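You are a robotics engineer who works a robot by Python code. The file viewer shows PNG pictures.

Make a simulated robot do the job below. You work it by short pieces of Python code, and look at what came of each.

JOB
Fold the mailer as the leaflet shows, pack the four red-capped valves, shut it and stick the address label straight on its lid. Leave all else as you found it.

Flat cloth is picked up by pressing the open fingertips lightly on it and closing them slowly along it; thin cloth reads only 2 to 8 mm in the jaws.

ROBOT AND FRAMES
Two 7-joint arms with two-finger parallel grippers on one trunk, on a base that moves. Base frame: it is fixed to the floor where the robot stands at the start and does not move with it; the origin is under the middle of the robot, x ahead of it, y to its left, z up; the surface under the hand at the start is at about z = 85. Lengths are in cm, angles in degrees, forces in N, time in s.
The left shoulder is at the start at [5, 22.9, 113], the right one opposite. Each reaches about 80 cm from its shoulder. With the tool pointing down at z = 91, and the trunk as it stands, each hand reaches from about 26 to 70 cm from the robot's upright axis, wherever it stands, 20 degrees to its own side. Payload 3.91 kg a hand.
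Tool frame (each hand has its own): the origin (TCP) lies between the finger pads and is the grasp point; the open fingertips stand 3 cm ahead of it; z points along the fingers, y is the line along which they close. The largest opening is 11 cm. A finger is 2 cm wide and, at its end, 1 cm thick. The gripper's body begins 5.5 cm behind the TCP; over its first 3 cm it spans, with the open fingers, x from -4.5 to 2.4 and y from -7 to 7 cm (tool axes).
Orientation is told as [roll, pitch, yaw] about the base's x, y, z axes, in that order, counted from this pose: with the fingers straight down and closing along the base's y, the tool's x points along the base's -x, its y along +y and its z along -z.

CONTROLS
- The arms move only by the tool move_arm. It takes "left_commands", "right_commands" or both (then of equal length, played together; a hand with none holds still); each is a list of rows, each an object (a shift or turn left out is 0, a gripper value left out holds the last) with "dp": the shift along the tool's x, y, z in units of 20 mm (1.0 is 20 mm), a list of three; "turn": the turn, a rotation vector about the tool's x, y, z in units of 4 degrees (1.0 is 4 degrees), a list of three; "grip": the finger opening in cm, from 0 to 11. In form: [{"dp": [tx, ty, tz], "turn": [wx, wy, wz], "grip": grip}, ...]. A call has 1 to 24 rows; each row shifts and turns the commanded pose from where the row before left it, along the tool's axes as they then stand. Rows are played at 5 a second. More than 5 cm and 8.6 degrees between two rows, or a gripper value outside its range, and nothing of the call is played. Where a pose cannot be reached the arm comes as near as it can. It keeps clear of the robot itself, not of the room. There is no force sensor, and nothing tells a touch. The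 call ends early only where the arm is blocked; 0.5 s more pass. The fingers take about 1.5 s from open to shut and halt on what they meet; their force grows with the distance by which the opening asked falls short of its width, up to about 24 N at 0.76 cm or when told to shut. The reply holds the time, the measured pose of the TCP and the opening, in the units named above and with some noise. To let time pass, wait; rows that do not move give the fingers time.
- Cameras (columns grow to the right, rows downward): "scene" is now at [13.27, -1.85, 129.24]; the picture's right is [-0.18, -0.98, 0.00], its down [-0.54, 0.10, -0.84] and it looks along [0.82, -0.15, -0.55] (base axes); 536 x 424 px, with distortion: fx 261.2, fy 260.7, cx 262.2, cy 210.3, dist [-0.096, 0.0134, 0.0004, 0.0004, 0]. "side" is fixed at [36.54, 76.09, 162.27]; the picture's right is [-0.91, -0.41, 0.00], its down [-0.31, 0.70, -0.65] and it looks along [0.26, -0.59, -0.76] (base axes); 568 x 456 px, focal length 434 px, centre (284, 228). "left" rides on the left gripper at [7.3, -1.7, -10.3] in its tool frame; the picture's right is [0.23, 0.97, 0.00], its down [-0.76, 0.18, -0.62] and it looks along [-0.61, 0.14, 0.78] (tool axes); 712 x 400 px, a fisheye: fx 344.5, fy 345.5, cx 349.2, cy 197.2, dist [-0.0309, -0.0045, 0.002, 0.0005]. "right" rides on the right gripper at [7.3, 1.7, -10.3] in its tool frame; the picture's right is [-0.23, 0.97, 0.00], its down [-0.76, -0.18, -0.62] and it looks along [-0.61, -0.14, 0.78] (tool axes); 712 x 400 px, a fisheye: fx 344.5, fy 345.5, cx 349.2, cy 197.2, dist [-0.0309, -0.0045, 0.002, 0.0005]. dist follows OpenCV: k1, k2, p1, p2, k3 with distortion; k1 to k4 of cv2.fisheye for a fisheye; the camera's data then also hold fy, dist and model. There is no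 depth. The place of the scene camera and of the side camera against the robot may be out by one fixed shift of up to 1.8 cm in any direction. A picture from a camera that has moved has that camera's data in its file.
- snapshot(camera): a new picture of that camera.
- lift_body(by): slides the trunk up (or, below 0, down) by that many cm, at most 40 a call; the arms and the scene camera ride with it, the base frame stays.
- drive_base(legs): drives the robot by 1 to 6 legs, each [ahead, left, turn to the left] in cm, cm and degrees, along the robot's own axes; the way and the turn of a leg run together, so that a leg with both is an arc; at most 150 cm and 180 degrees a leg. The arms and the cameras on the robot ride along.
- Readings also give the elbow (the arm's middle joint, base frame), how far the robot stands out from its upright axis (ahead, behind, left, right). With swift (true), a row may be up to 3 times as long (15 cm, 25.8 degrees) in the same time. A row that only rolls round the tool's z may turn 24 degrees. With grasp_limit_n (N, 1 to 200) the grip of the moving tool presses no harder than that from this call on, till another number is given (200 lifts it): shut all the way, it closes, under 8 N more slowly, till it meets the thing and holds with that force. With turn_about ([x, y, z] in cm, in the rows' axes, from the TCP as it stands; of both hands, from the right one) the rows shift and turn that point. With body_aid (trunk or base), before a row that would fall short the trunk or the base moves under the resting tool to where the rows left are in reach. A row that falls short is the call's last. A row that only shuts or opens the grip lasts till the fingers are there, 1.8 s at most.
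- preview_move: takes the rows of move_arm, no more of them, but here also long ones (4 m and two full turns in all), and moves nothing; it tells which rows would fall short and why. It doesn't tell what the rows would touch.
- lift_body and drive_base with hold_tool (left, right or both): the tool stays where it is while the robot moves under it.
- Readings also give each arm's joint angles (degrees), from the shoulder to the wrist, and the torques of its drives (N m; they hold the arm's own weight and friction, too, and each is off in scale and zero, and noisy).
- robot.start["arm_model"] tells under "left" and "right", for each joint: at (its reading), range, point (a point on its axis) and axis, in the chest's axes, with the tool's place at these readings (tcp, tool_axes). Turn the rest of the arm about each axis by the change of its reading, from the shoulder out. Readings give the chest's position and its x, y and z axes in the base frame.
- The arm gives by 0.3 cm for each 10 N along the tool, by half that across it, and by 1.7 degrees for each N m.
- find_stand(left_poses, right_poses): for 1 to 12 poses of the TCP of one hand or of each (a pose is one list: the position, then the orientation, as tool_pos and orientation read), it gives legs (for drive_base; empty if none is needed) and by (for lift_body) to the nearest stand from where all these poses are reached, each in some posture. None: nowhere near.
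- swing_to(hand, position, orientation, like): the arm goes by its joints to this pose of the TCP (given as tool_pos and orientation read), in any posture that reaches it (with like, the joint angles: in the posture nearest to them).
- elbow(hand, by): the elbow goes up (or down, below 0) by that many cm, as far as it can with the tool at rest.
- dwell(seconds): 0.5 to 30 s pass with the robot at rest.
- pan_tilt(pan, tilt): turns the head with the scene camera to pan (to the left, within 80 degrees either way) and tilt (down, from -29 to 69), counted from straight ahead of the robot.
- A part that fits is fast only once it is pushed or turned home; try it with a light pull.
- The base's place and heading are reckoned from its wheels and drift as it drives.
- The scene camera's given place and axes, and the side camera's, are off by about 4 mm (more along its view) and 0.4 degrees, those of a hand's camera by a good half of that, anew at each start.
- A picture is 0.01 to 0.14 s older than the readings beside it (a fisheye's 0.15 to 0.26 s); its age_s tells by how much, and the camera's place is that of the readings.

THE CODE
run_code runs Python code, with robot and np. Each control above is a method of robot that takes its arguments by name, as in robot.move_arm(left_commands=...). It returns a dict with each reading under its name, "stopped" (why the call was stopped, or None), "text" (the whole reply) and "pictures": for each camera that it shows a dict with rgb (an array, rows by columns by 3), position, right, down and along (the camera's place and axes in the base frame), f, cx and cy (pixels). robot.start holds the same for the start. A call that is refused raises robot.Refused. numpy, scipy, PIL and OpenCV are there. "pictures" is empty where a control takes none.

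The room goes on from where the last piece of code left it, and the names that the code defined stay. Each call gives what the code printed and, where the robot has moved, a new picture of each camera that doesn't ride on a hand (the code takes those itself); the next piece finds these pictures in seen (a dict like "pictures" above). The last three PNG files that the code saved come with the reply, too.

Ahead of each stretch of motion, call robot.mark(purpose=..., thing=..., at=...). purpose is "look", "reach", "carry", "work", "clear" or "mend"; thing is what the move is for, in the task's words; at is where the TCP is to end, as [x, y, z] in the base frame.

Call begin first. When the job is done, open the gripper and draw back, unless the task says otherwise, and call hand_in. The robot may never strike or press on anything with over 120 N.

Request:
begin()

```text
The code runs in /workdir/runs/start0.
t: 0.0
left_tool_pos: [50.11, 10.52, 105.55]
left_orientation: [0.0, 0.1, 0.1]
left_finger_gap: 11.0
left_joint angles: [94.2, 24.7, -74.8, 83.5, -88.0, 107.2, -120.4]
left_joint torques: [13.2, 0.06, 5.69, -0.22, -0.02, -0.11, -0.14]
left_elbow: [33.84, 33.96, 115.62]
right_tool_pos: [37.19, -18.86, 109.76]
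right_orientation: [0.1, 0.0, 0.1]
right_finger_gap: 11.0
right_joint angles: [94.3, 46.3, -63.4, 115.2, -73.5, 115.2, -106.7]
right_joint torques: [10.74, -0.53, 5.03, -0.71, 0.03, 0.03, -0.15]
right_elbow: [27.51, -44.18, 115.57]
trunk travel left (down, up): [-35.0, 15.3]
robot x, y, heading: [0.02, -0.21, 0.0]
stands out: [54.7, 29.5, 41.0, 50.9]
chest position: [-0.01, 0.04, 112.99]
chest axes: [[1.0, 0.0, 0.0], [0.0, 1.0, 0.0], [0.0, 0.0, 1.0]]
head pan, tilt: [-10.2, 33.2]
at 0 s; pictures: scene, side
```

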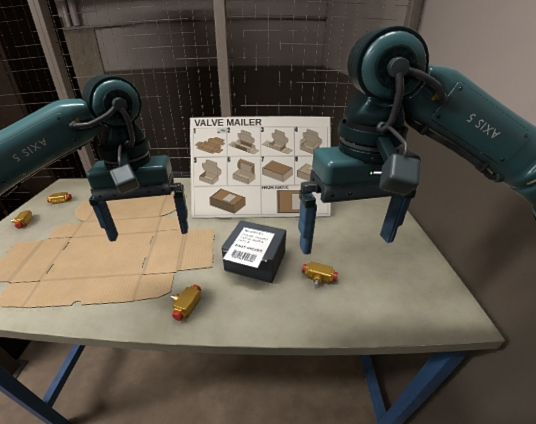

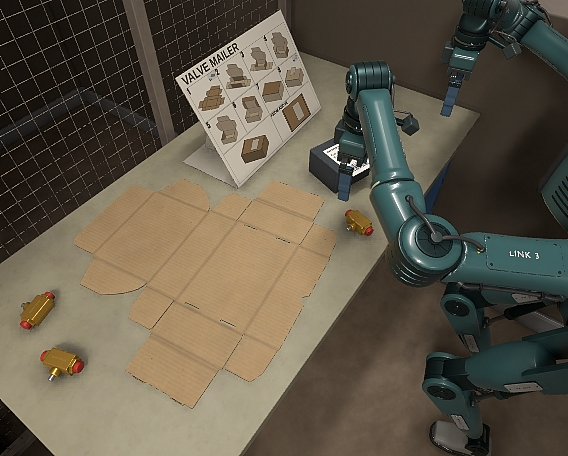

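```python
from PIL import Image
import cv2, os
print(os.getcwd())
print(robot.start.keys())
print(robot.start['arm_model'])
def save(p,name,scale=2,crop=None):
    im=p['rgb'] if isinstance(p,dict) else p
    if crop is not None:
        x0,y0,x1,y1=crop; im=im[y0:y1,x0:x1]
    im=cv2.resize(im,None,fx=scale,fy=scale,interpolation=cv2.INTER_CUBIC)
    Image.fromarray(im).save(name)
P={}
for c in ['scene','side','left','right']:
    r=robot.snapshot(camera=c)
    P[c]=r['pictures'][c]
    print(c,{k:v for k,v in P[c].items() if k!='rgb'})
save(P['left'],'l.png',2)
save(P['right'],'r.png',2)
save(P['scene'],'s.png',6,(180,105,345,230))
```

```text
/workdir/runs/start0
dict_keys(['stopped', 'text', 't', 'left_tool_pos', 'left_orientation', 'left_finger_gap', 'left_joint angles', 'left_joint torques', 'left_elbow', 'right_tool_pos', 'right_orientation', 'right_finger_gap', 'right_joint angles', 'right_joint torques', 'right_elbow', 'trunk travel left (down, up)', 'robot x, y, heading', 'stands out', 'chest position', 'chest axes', 'head pan, tilt', 'pictures', 'arm_model'])
{'left': {'at': [94.19, 24.7, -74.84, 83.47, -88.03, 107.21, -120.42], 'range': [[-66.0, 170.0], [-23.0, 147.0], [-147.0, 147.0], [2.0, 144.0], [-164.0, 164.0], [-115.0, 115.0], [-172.0, 172.0]], 'point': [[5.0, 16.46, 0.0], [5.0, 22.9, 0.0], [13.43, 26.79, 0.62], [33.86, 34.1, 2.64], [40.21, 27.22, 5.54], [50.08, 10.42, 11.58], [50.08, 10.42, 6.08]], 'axis': [[0.0, -1.0, 0.0], [-0.073, 0.0, 0.9973], [-0.9061, -0.4178, -0.0663], [0.1794, -0.2376, -0.9547], [-0.4837, 0.8237, -0.2959], [0.8623, 0.5064, 0.0], [0.0, 0.0, 1.0]], 'slides': [False, False, False, False, False, False, False], 'tcp': [50.08, 10.42, -7.42], 'tool_axes': [[-1.0, 0.0, 0.0], [0.0, 1.0, 0.0], [0.0, 0.0, -1.0]]}, 'right': {'at': [94.31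, 46.32, -63.44, 115.21, -73.46, 115.16, -106.68], 'range': [[-66.0, 170.0], [-23.0, 147.0], [-147.0, 147.0], [2.0, 144.0], [-164.0, 164.0], [-115.0, 115.0], [-172.0, 172.0]], 'point': [[5.0, -16.46, 0.0], [5.0, -22.9, 0.0], [11.4, -29.63, 0.48], [27.57, -44.09, 2.6], [31.83, -36.55, 7.19], [37.13, -18.86, 15.87], [37.13, -18.86, 10.37]], 'axis': [[0.0, -1.0, 0.0], [0.0751, 0.0, -0.9972], [0.6886, -0.7233, 0.0519], [-0.3897, -0.3088, 0.8676], [0.2599, 0.8669, 0.4253], [-0.9579, 0.2871, 0.0], [0.0, 0.0001, -1.0]], 'slides': [False, False, False, False, False, False, False], 'tcp': [37.13, -18.86, -3.13], 'tool_axes': [[-1.0, 0.0001, 0.0], [0.0001, 1.0, 0.0001], [0.0, 0.0001, -1.0]]}}
scene {'position': array([ 13.27,  -1.85, 129.24]), 'right': array([-0.1766, -0.9843,  0.    ]), 'down': array([-0.5394,  0.0968, -0.8365]), 'along': array([ 0.8234, -0.1477, -0.548 ]), 'f': 261.2, 'cx': 262.2, 'cy': 210.3, 'fy': 260.7, 'dist': array([-0.096 ,  0.0134,  0.0004,  0.0004,  0.    ]), 'model': 'radial', 'age_s': 0.033}
side {'position': array([ 36.54,  76.09, 162.27]), 'right': array([-0.914 , -0.4058,  0.    ]), 'down': array([-0.3087,  0.6955, -0.6488]), 'along': array([ 0.2633, -0.593 , -0.7609]), 'f': 433.5, 'cx': 284.0, 'cy': 228.0, 'age_s': 0.035}
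left {'position': array([ 42.77,   8.72, 115.75]), 'right': array([-2.270e-01,  9.739e-01, -3.000e-04]), 'down': array([0.7618, 0.1777, 0.623 ]), 'along': array([ 0.6068,  0.1412, -0.7823]), 'f': 344.5, 'cx': 349.2, 'cy': 197.2, 'fy': 345.5, 'dist': array([-0.0309, -0.0045,  0.002 ,  0.0005]), 'model': 'fisheye', 'age_s': 0.213}
right {'position': array([ 29.93, -17.11, 120.02]), 'right': array([ 2.279e-01,  9.737e-01, -9.000e-04]), 'down': array([ 0.7626, -0.178 ,  0.6219]), 'along': array([ 0.6054, -0.1424, -0.7831]), 'f': 344.5, 'cx': 349.2, 'cy': 197.2, 'fy': 345.5, 'dist': array([-0.0309, -0.0045,  0.002 ,  0.0005]), 'model': 'fisheye', 'age_s': 0.233}
at 0 s; pictures: l.png, r.png, s.png
```

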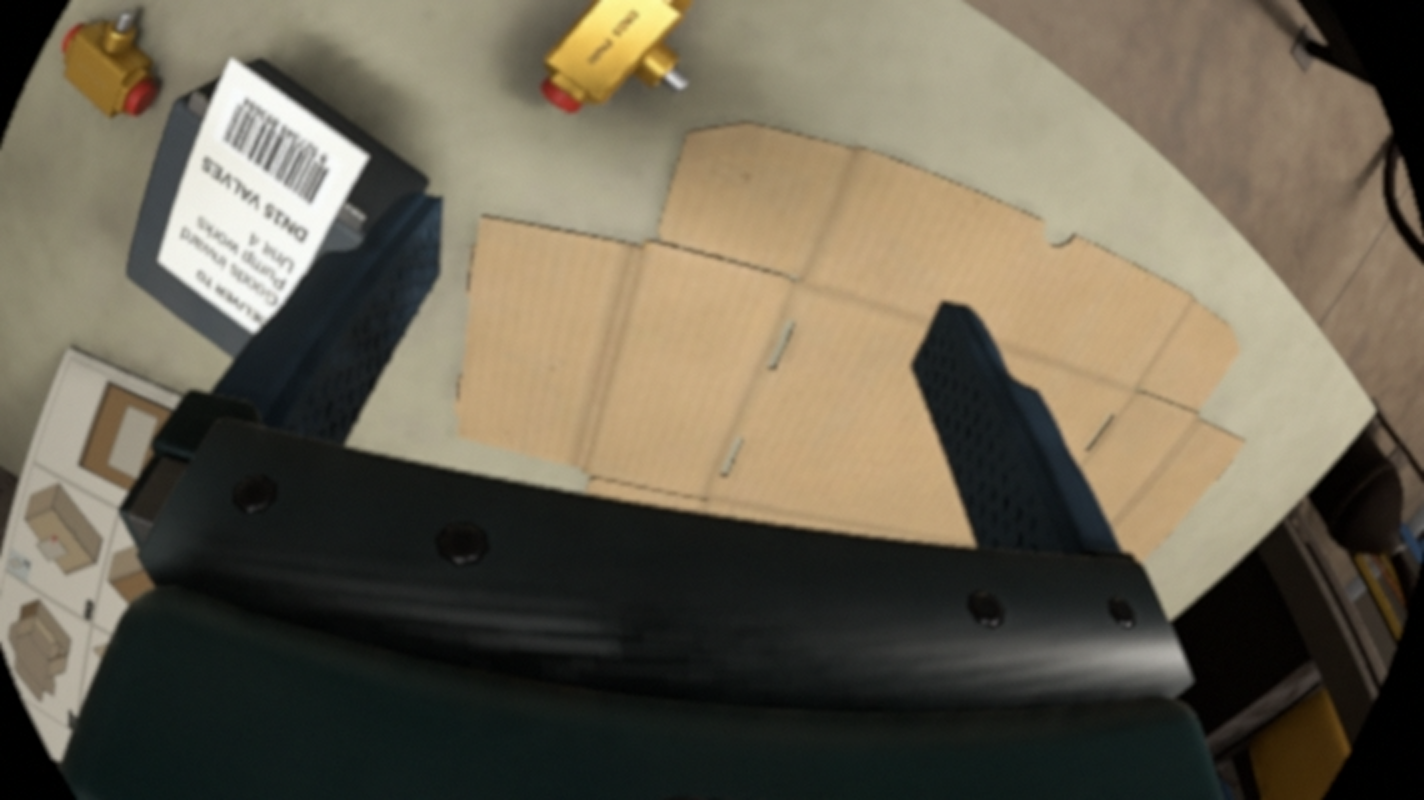

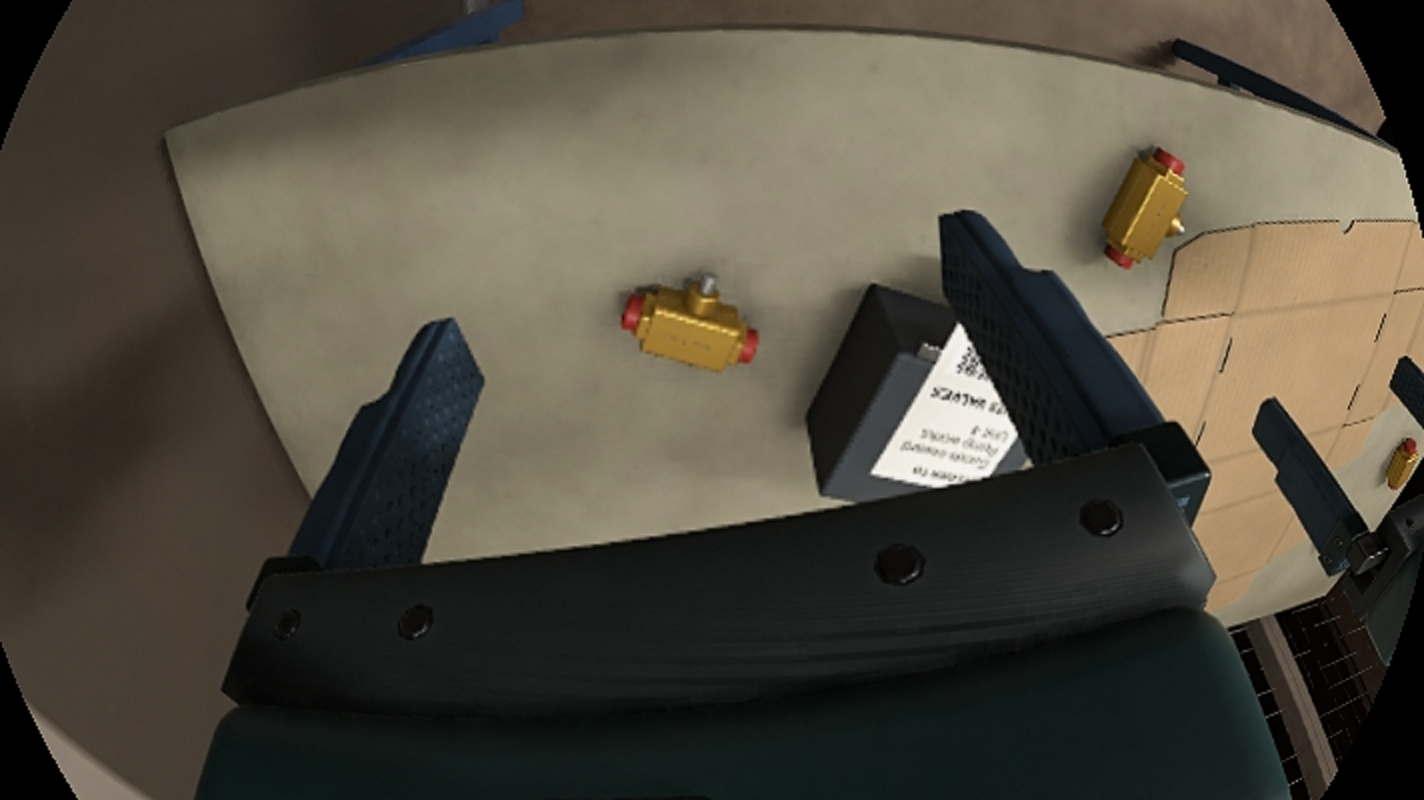

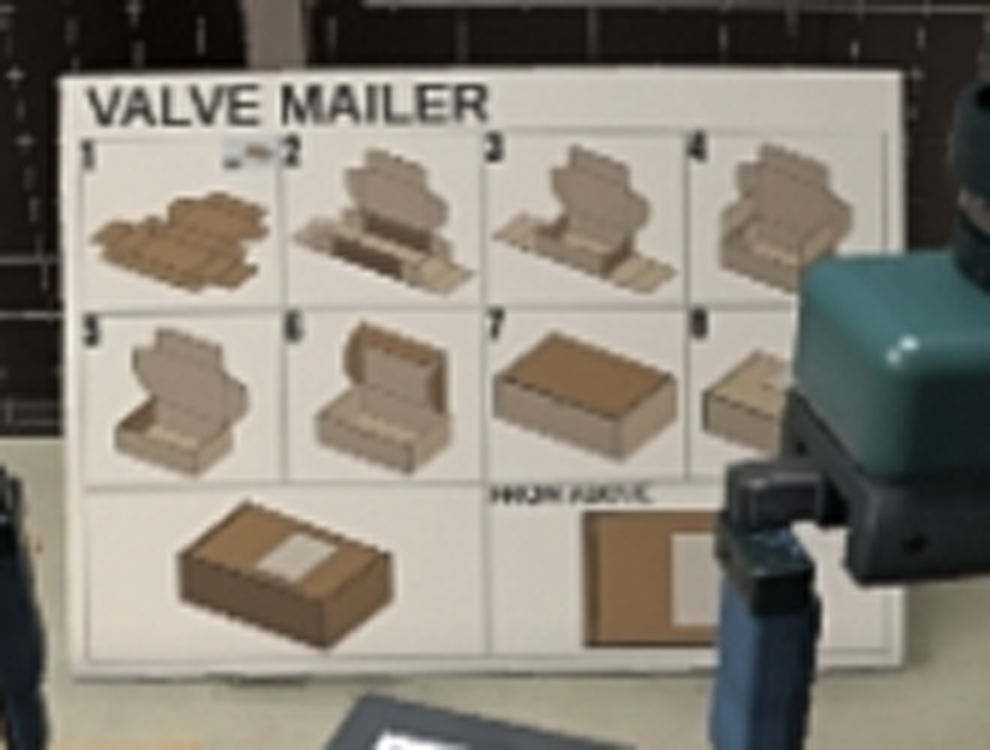

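```python
def project(p,X):
    X=np.asarray(X,float); d=X-p['position']
    x=d@p['right']; y=d@p['down']; z=d@p['along']
    m=p.get('model')
    fy=p.get('fy',p['f'])
    if m=='fisheye':
        r=np.hypot(x,y); th=np.arctan2(r,z); k=p['dist']
        td=th*(1+k[0]*th**2+k[1]*th**4+k[2]*th**6+k[3]*th**8)
        s=td/np.maximum(r,1e-9); u=x*s; v=y*s
    else:
        u=x/z; v=y/z
        if m=='radial':
            k1,k2,p1,p2,k3=p['dist']; r2=u*u+v*v
            f=1+k1*r2+k2*r2*r2+k3*r2**3
            u,v=u*f+2*p1*u*v+p2*(r2+2*u*u), v*f+p1*(r2+2*v*v)+2*p2*u*v
    return np.stack([p['f']*u+p['cx'],fy*v+p['cy']],-1)
def ray(p,uv):
    uv=np.asarray(uv,float).reshape(-1,1,2)
    K=np.array([[p['f'],0,p['cx']],[0,p.get('fy',p['f']),p['cy']],[0,0,1]])
    m=p.get('model')
    if m=='fisheye':
        a=(uv[:,0,0]-p['cx'])/p['f']; b=(uv[:,0,1]-p['cy'])/p['fy']; td=np.hypot(a,b); k=p['dist']; th=td.copy()
        for _ in range(20):
            th=td/(1+k[0]*th**2+k[1]*th**4+k[2]*th**6+k[3]*th**8)
        s=np.sin(th)/np.maximum(td,1e-9)
        D=np.stack([a*s,b*s,np.cos(th)],-1)
    else:
        n=cv2.undistortPoints(uv,K,np.array(p['dist']) if m=='radial' else None)[:,0]
        D=np.c_[n,np.ones(len(n))]
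    W=D@np.array([p['right'],p['down'],p['along']])
    return W/np.linalg.norm(W,axis=1,keepdims=True)
def hit(p,uv,z=85):
    d=ray(p,uv); t=(z-p['position'][2])/d[:,2]
    return p['position']+d*t[:,None]
def tri(obs):
    A=np.zeros((3,3));b=np.zeros(3)
    for p,uv in obs:
        d=ray(p,uv)[0]; M=np.eye(3)-np.outer(d,d); A+=M; b+=M@p['position']
    X=np.linalg.solve(A,b)
    return X,[np.round(project(p,X)-np.array(uv),1) for p,uv in obs]
def warp(p,O,U,V,w,h,s):
    # O origin, U right unit, V down unit; w,h cm; s px/cm
    jj,ii=np.meshgrid(np.arange(int(w*s))/s,np.arange(int(h*s))/s)
    X=np.array(O)+jj[...,None]*np.array(U)+ii[...,None]*np.array(V)
    uv=project(p,X).astype(np.float32)
    return cv2.remap(p['rgb'],uv[...,0],uv[...,1],cv2.INTER_CUBIC)
def top(p,x0,x1,y0,y1,z=85,s=12,grid=5):
    im=warp(p,[x1,y1,z],[0,-1,0],[-1,0,0],y1-y0,x1-x0,s).copy()
    if grid:
        for x in np.arange(np.ceil(x0/grid)*grid,x1+.01,grid):
            r=int((x1-x)*s); cv2.line(im,(0,r),(12,r),(255,0,0),1); cv2.putText(im,'%g'%x,(14,r+4),0,0.4,(255,0,0),1)
            for y in np.arange(np.ceil(y0/grid)*grid,y1+.01,grid):
                c=int((y1-y)*s); cv2.circle(im,(c,r),1,(0,0,255),-1)
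        for y in np.arange(np.ceil(y0/grid)*grid,y1+.01,grid):
            c=int((y1-y)*s); cv2.line(im,(c,0),(c,12),(255,0,0),1); cv2.putText(im,'%g'%y,(c-8,24),0,0.4,(255,0,0),1)
    return im
def snap(c,n=4):
    ims=[]
    for i in range(n):
        p=robot.snapshot(camera=c)['pictures'][c]; ims.append(p['rgb'].astype(float))
    p=dict(p); p['rgb']=np.clip(np.mean(ims,0),0,255).astype(np.uint8); return p
for c in ['scene','side','left','right']:
    P[c]=snap(c,8)
P0=dict(P)
Image.fromarray(top(P['side'],25,95,-20,70,s=14)).save('a.png')
Image.fromarray(top(P['left'],25,95,-20,70,s=14)).save('b.png')
save(P['side'],'c.png',6,(165,0,330,195))
print(robot.snapshot(camera='side')['t'])
```

```text
Traceback (most recent call last):
  File "code2", line 69, in <module>
    print(robot.snapshot(camera='side')['t'])
          ~~~~~~~~~~~~~~~~~~~~~~~~~~~~~^^^^^
KeyError: 't'
at 0 s; pictures: a.png, b.png, c.png
```

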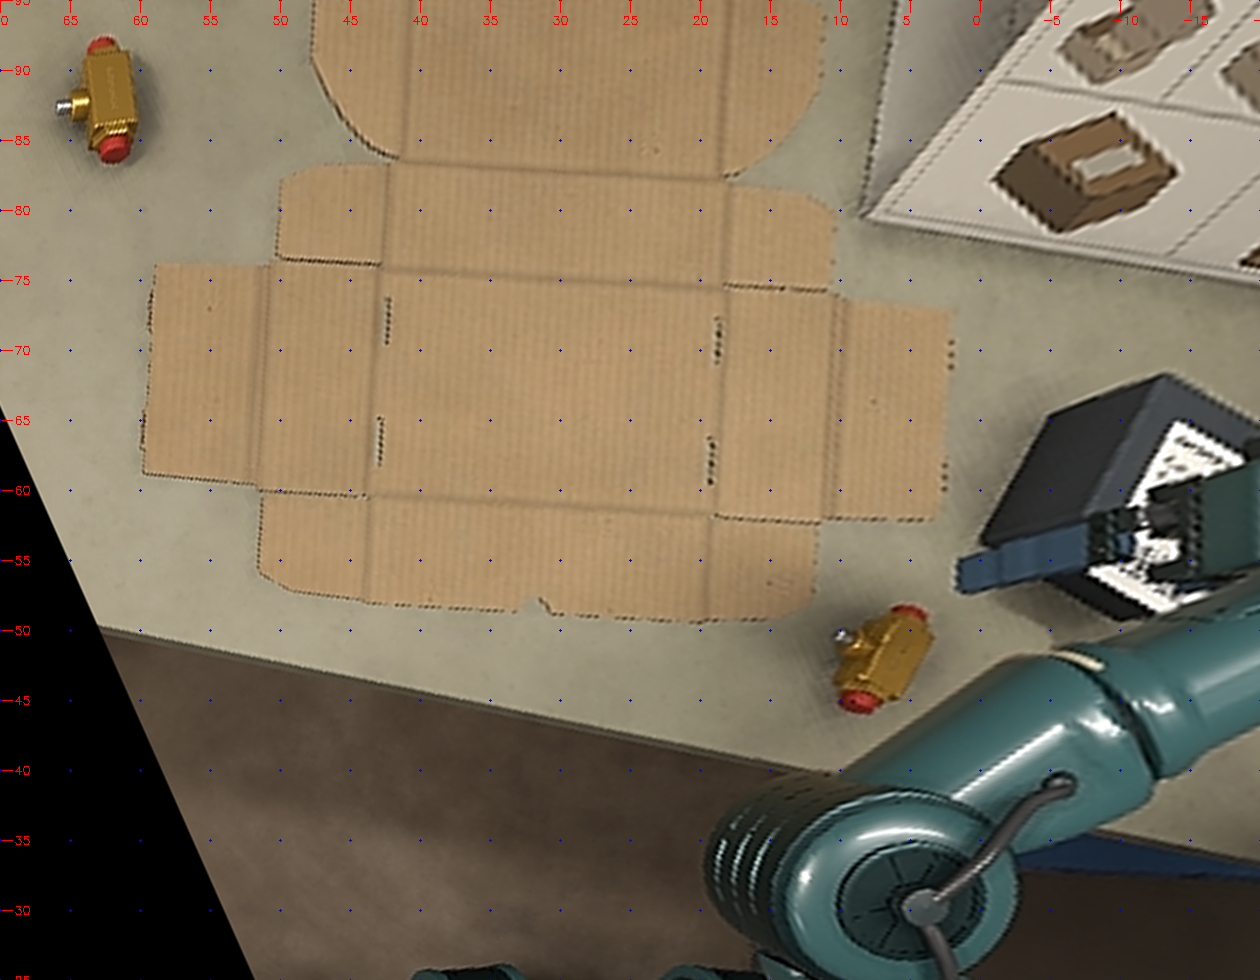

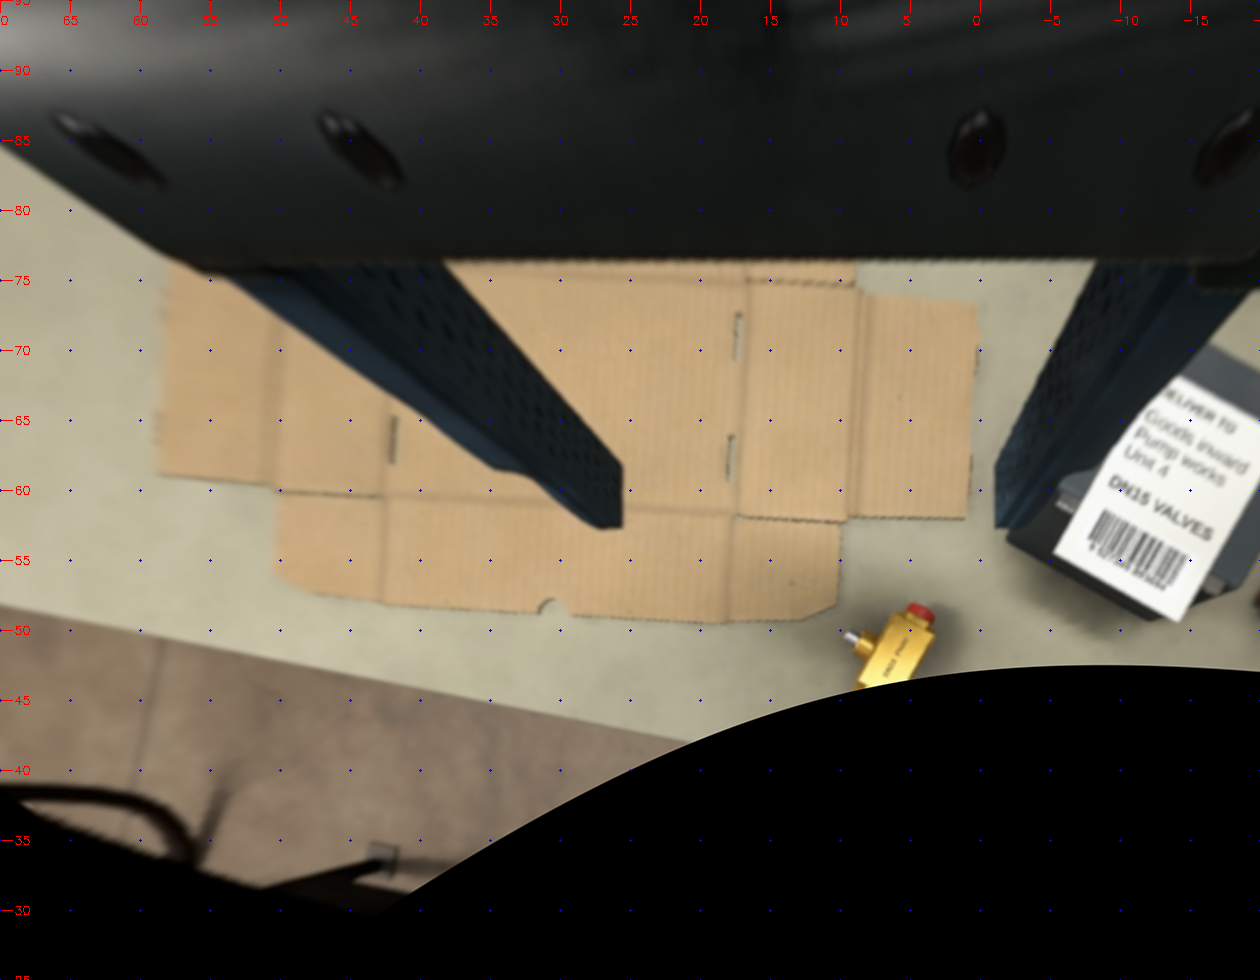

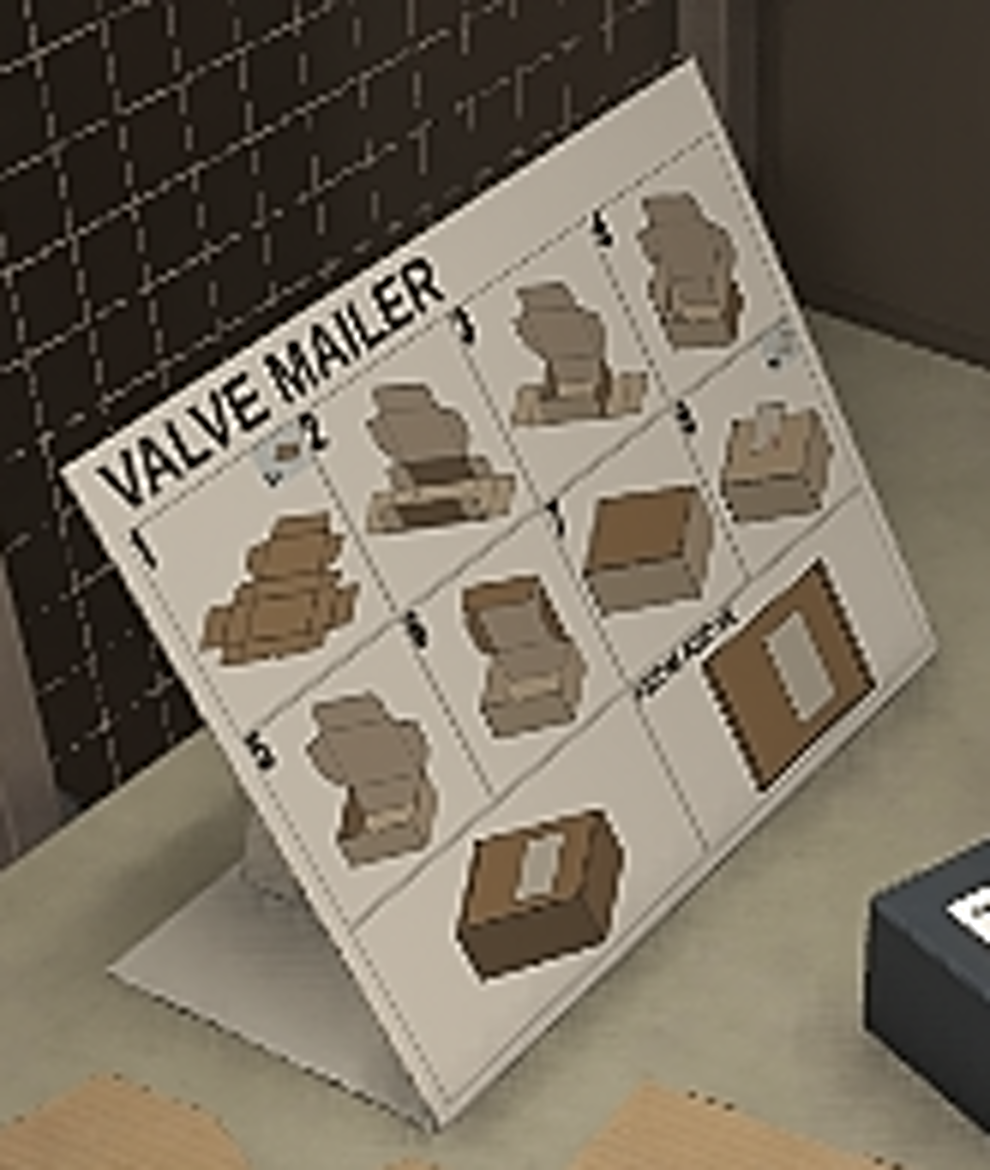

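```python
def rect(im,quad,w,h):
    H=cv2.getPerspectiveTransform(np.float32([[0,0],[w,0],[w,h],[0,h]]),np.float32(quad))
    return cv2.warpPerspective(im,H,(w,h),flags=cv2.INTER_LANCZOS4|cv2.WARP_INVERSE_MAP)
q=np.array([[58,468],[692,58],[938,645],[440,1128]])/6+[165,0]-0.42
a=rect(P['side']['rgb'],q,1260,900)
Image.fromarray(a).save('a.png')
Image.fromarray(top(P['side'],25,125,-45,85,s=10)).save('b.png')
Image.fromarray(top(P['scene'],25,125,-45,85,s=10)).save('c.png')
```

```text
at 0 s; pictures: a.png, b.png, c.png
```

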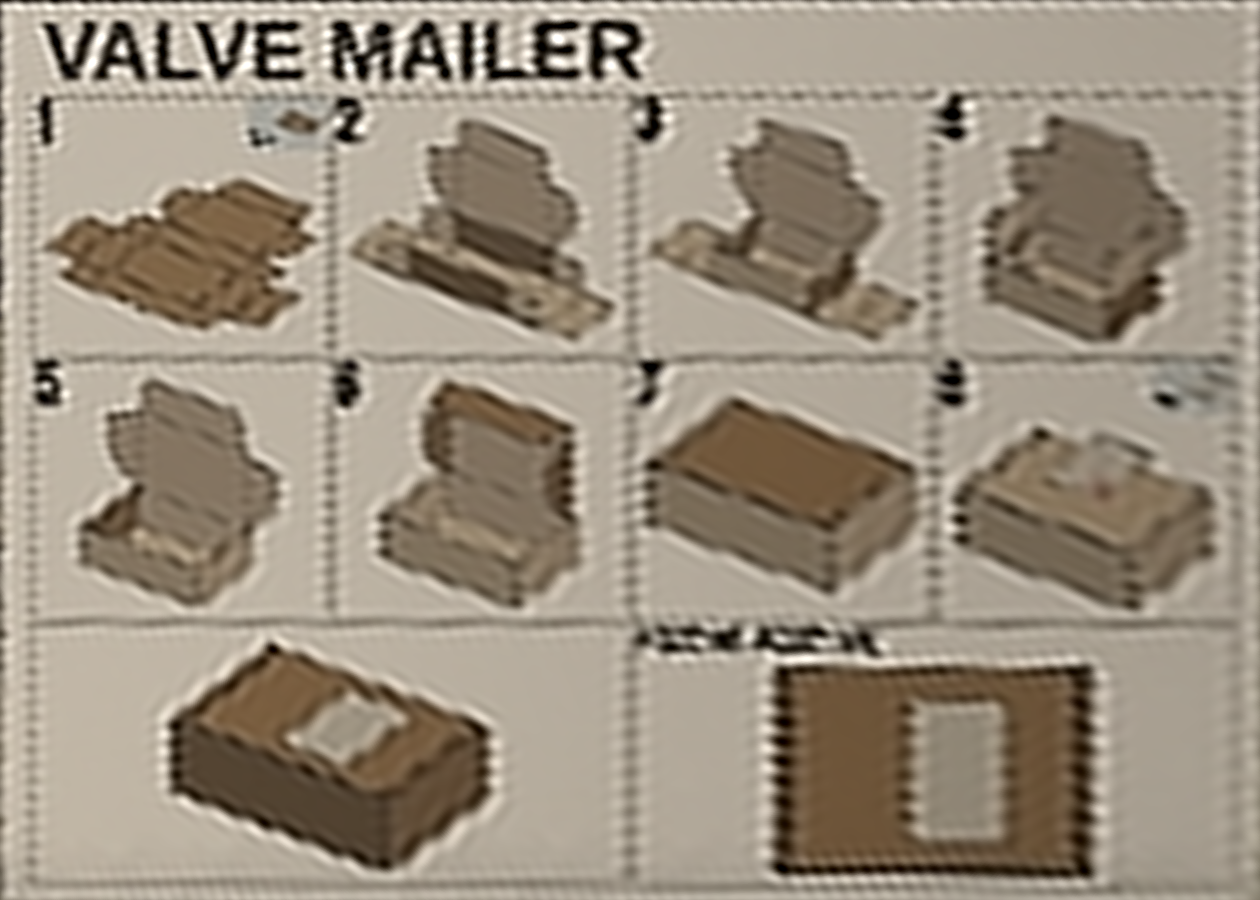

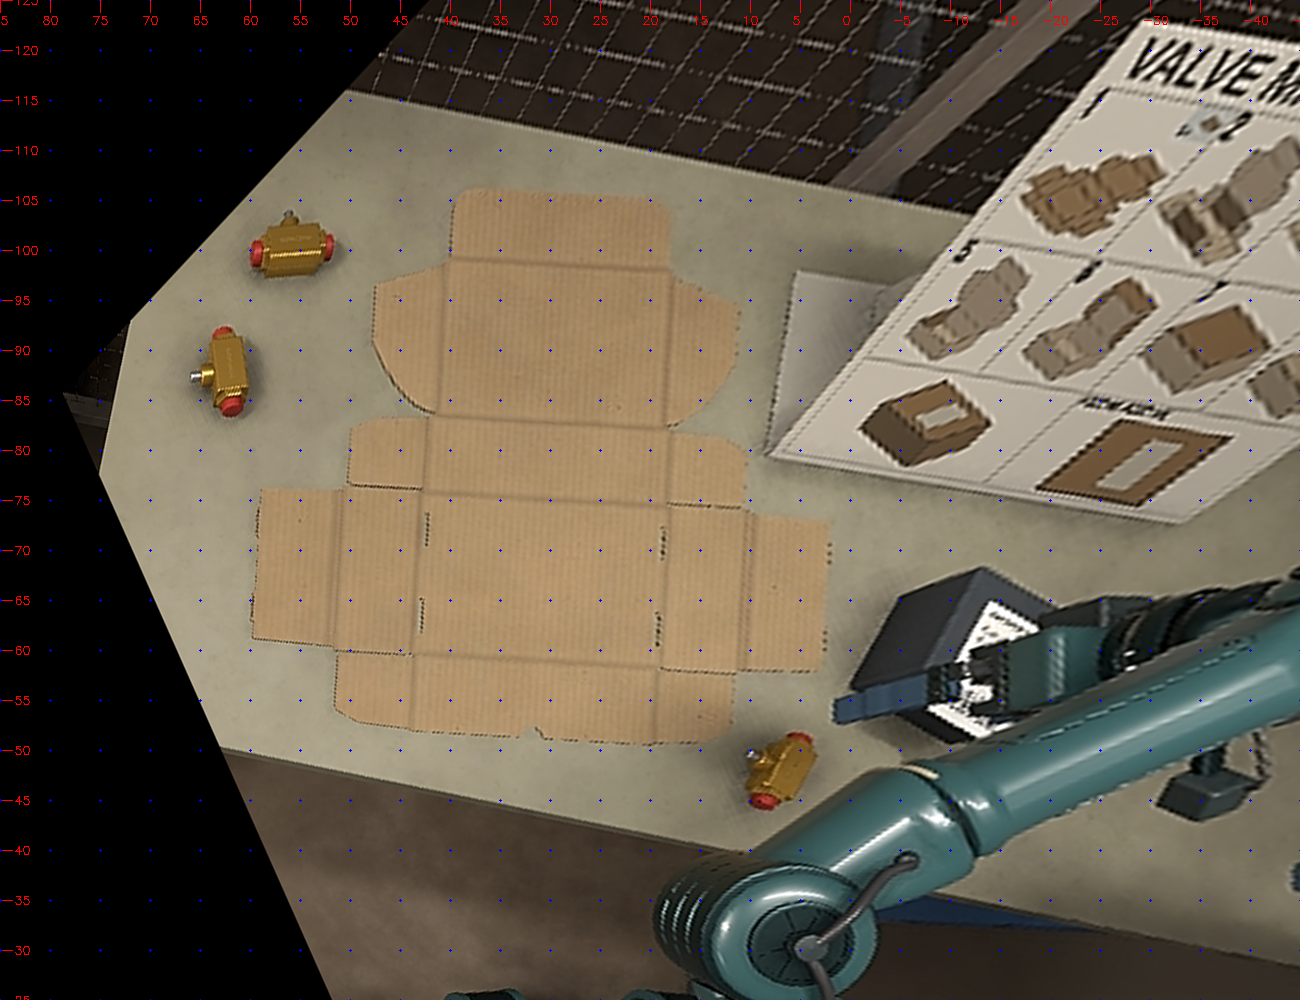

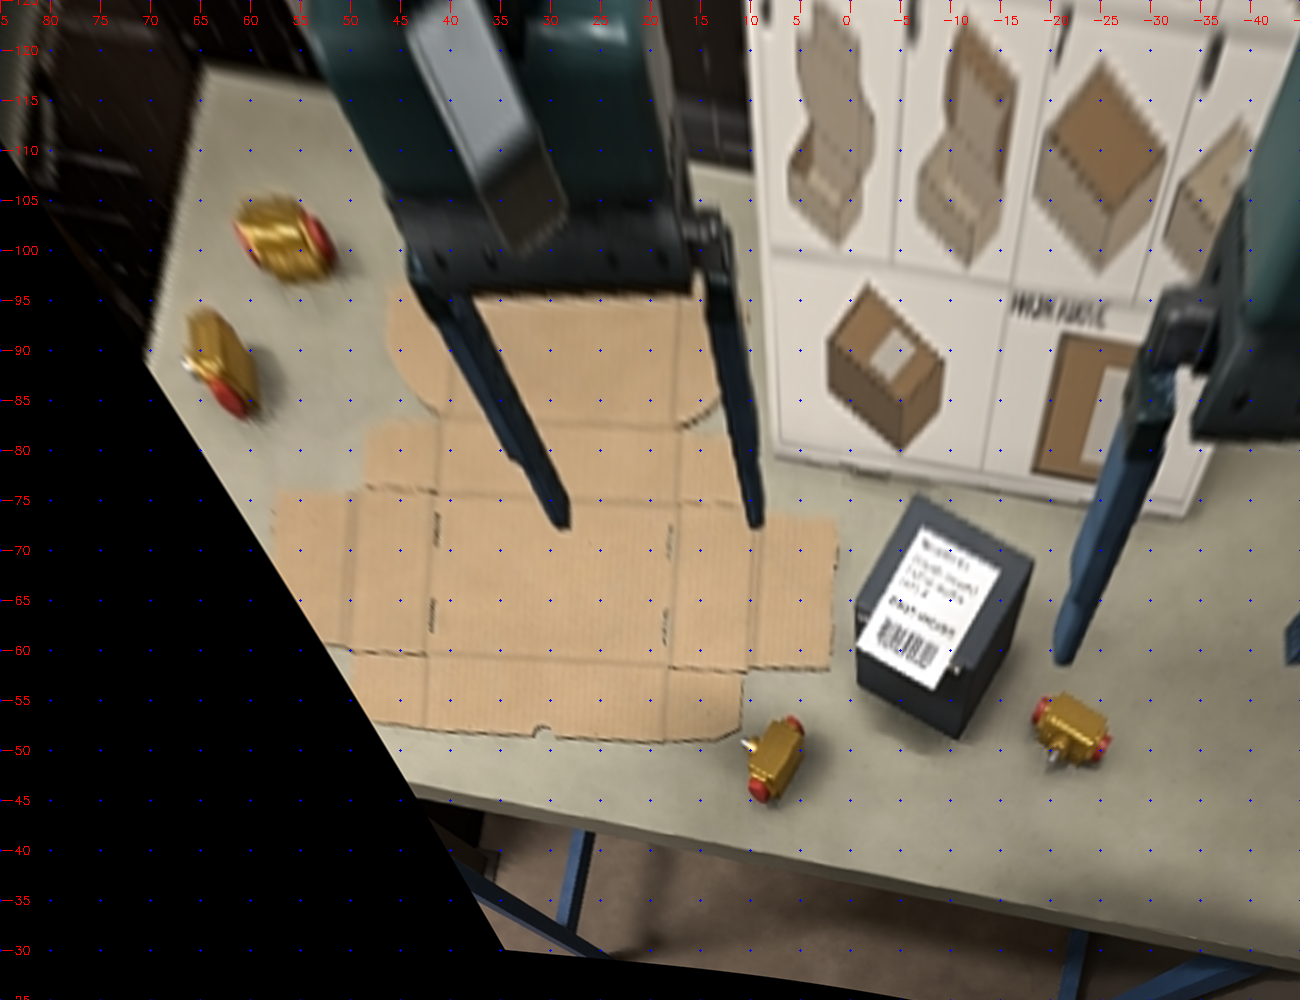

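```python
def gam(im,g=0.6): return (255*(im/255.)**g).astype(np.uint8)
save(gam(P['side']['rgb']),'a.png',4,(330,190,568,456))
save(P['left'],'b.png',4,(215,40,560,280))
save(gam(P['scene']['rgb']),'c.png',2.5)
print(robot.start['text'])
```

```text
t: 0.0
left_tool_pos: [50.11, 10.52, 105.55]
left_orientation: [0.0, 0.1, 0.1]
left_finger_gap: 11.0
left_joint angles: [94.2, 24.7, -74.8, 83.5, -88.0, 107.2, -120.4]
left_joint torques: [13.2, 0.06, 5.69, -0.22, -0.02, -0.11, -0.14]
left_elbow: [33.84, 33.96, 115.62]
right_tool_pos: [37.19, -18.86, 109.76]
right_orientation: [0.1, 0.0, 0.1]
right_finger_gap: 11.0
right_joint angles: [94.3, 46.3, -63.4, 115.2, -73.5, 115.2, -106.7]
right_joint torques: [10.74, -0.53, 5.03, -0.71, 0.03, 0.03, -0.15]
right_elbow: [27.51, -44.18, 115.57]
trunk travel left (down, up): [-35.0, 15.3]
robot x, y, heading: [0.02, -0.21, 0.0]
stands out: [54.7, 29.5, 41.0, 50.9]
chest position: [-0.01, 0.04, 112.99]
chest axes: [[1.0, 0.0, 0.0], [0.0, 1.0, 0.0], [0.0, 0.0, 1.0]]
head pan, tilt: [-10.2, 33.2]
at 0 s; pictures: a.png, b.png, c.png
```

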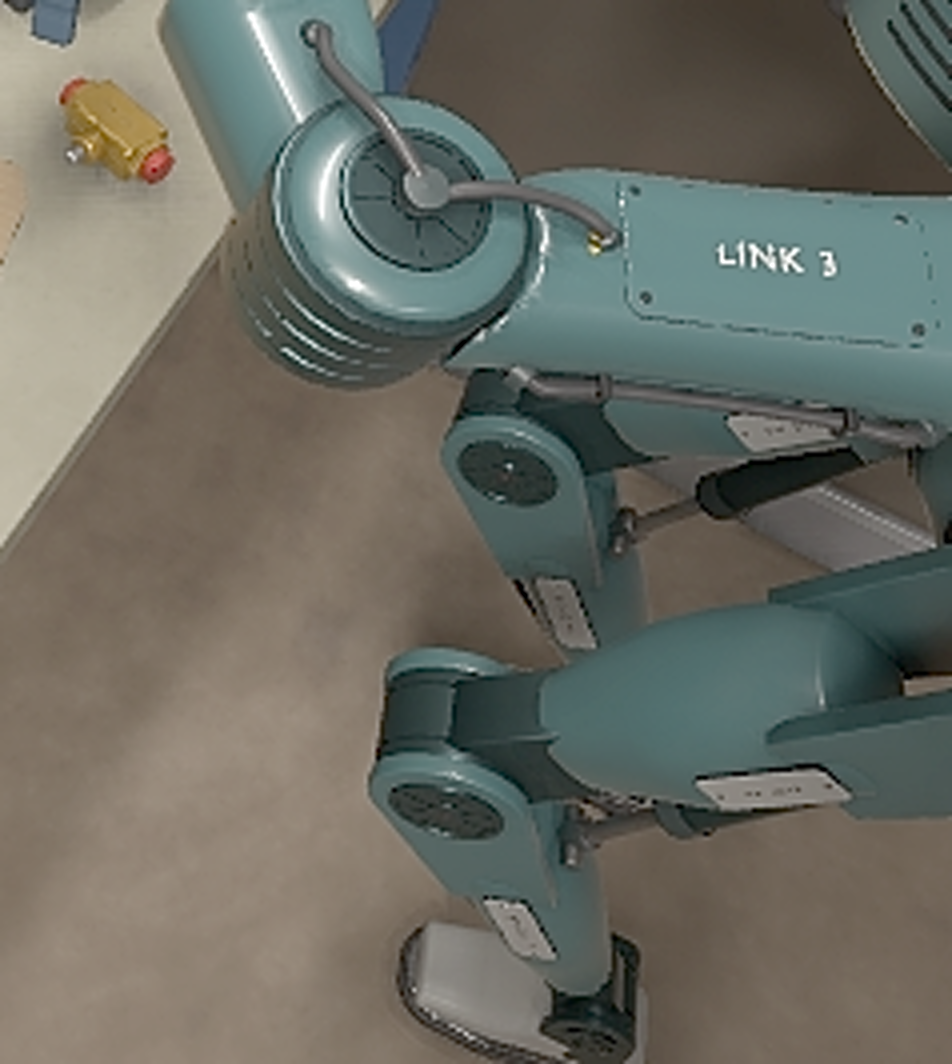

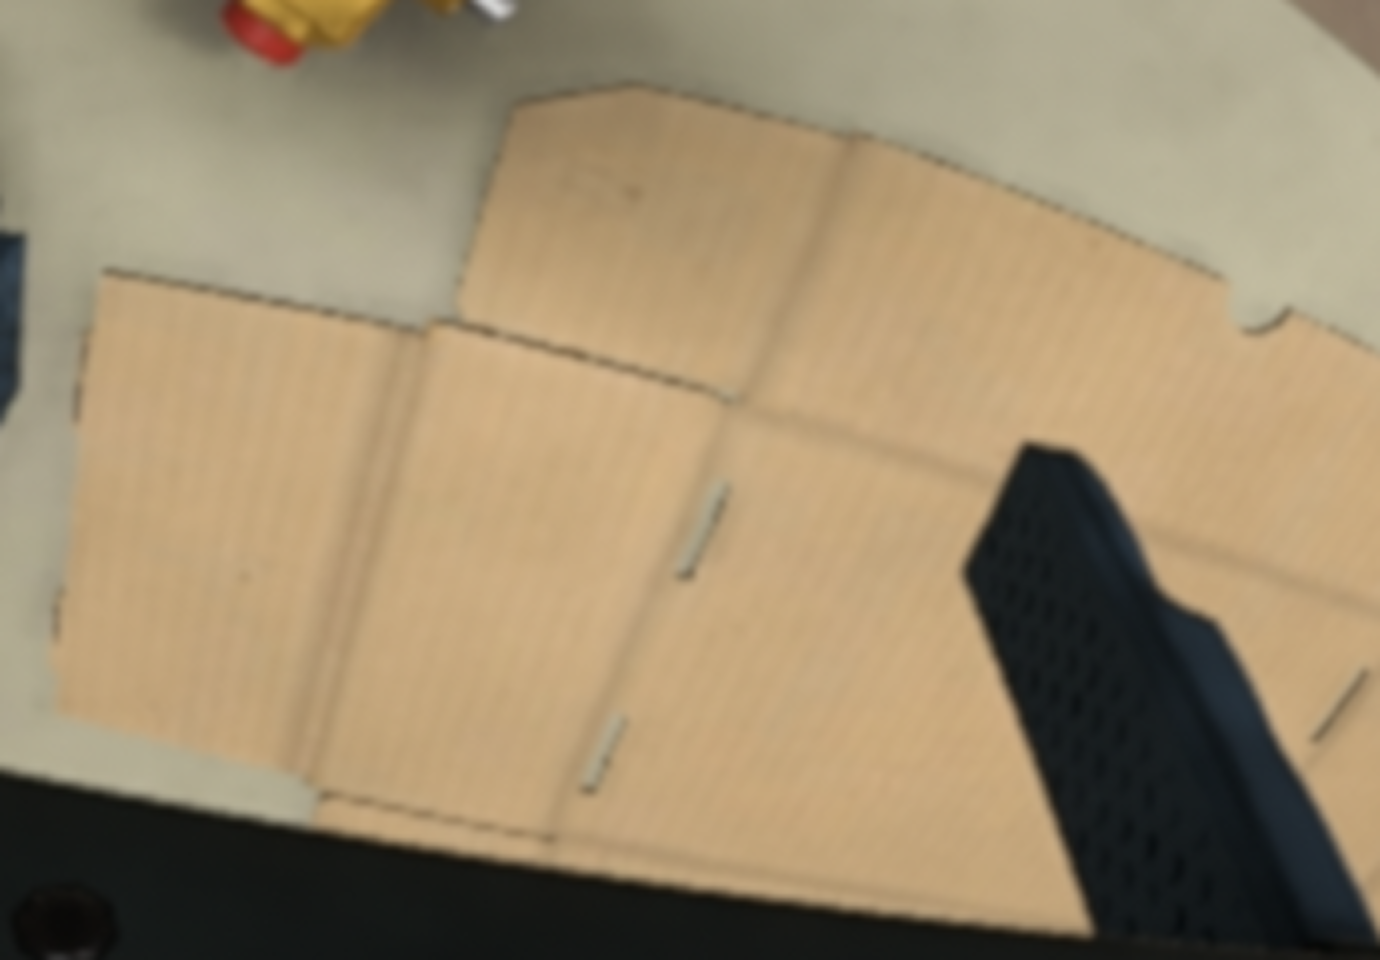

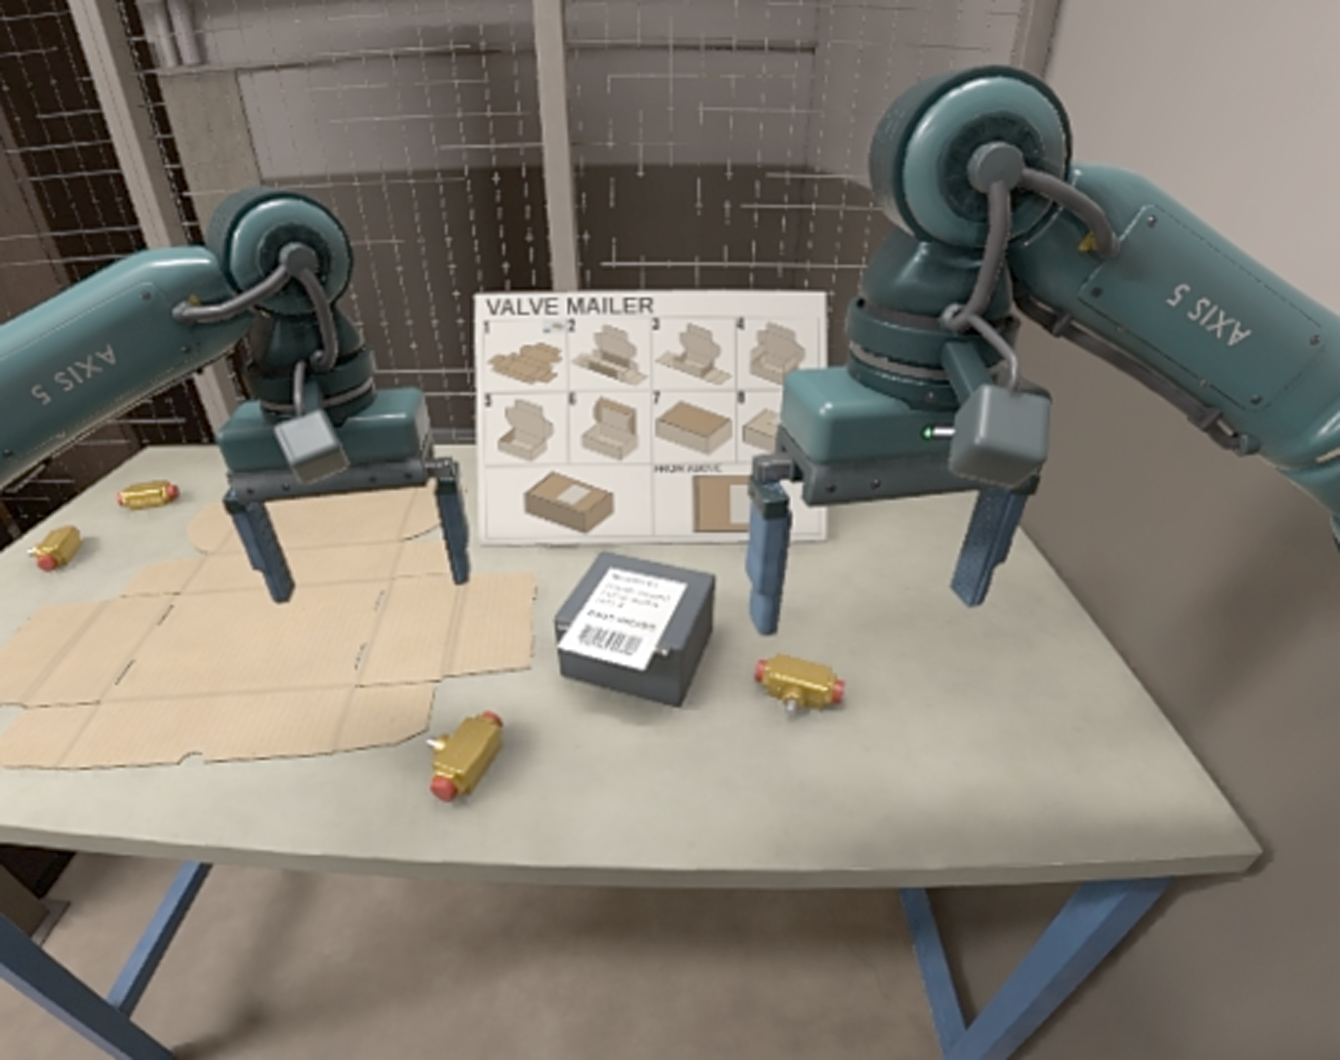

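```python
from scipy.spatial.transform import Rotation as Rot, Slerp
from scipy.optimize import least_squares
np.set_printoptions(precision=2,suppress=True,linewidth=150)
a=top(P['left'],-40,140,-60,140,z=0,s=3,grid=20); b=top(P['side'],-40,140,-60,140,z=0,s=3,grid=20)
Image.fromarray(gam(np.hstack([a,b]))).save('a.png')
for z in (10,15,20): print('leg/brace',hit(P['scene'],[[47,404],[385,412]],z))
def hit_y(p,uv,y):
    d=ray(p,uv)[0]; return p['position']+d*(y-p['position'][1])/d[1]
for y in (14,17,20): print('knee',hit_y(P['side'],[423,385],y), 'toe',hit(P['side'],[430,432],2))
# bundle: blank features
obs={
 'FR':{'left':(215+737/4,40+400/4)},
}
Image.fromarray(top(P['right'],45,85,-5,60,s=20)).save('b.png')
Image.fromarray(top(P['left'],45,85,-5,60,s=20)).save('c.png')
print(robot.find_stand(left_poses=[[99,55,88,0,0,0],[55,35,88,0,0,0]],right_poses=[[55,25,88,0,0,0],[70,5,88,0,0,0]]))
```

```text
leg/brace [[ 64.14  79.5   10.  ]
 [ 40.01 -56.06  10.  ]]
leg/brace [[ 62.01  76.09  15.  ]
 [ 38.88 -53.79  15.  ]]
leg/brace [[ 59.87  72.68  20.  ]
 [ 37.76 -51.52  20.  ]]
knee [17.89 14.   31.05] toe [[ 8.01 15.61  2.  ]]
knee [18.79 17.   37.39] toe [[ 8.01 15.61  2.  ]]
knee [19.69 20.   43.73] toe [[ 8.01 15.61  2.  ]]
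{'stopped': None, 'text': 'legs: [[30.0, 52.5, 0.0], [0.0, 0.0, -30.0]]\nby: 0.0', 'legs': [[30.0, 52.5, 0.0], [0.0, 0.0, -30.0]], 'by': 0.0, 'pictures': {}}
at 0 s; pictures: scene, side, a.png, b.png, c.png
```

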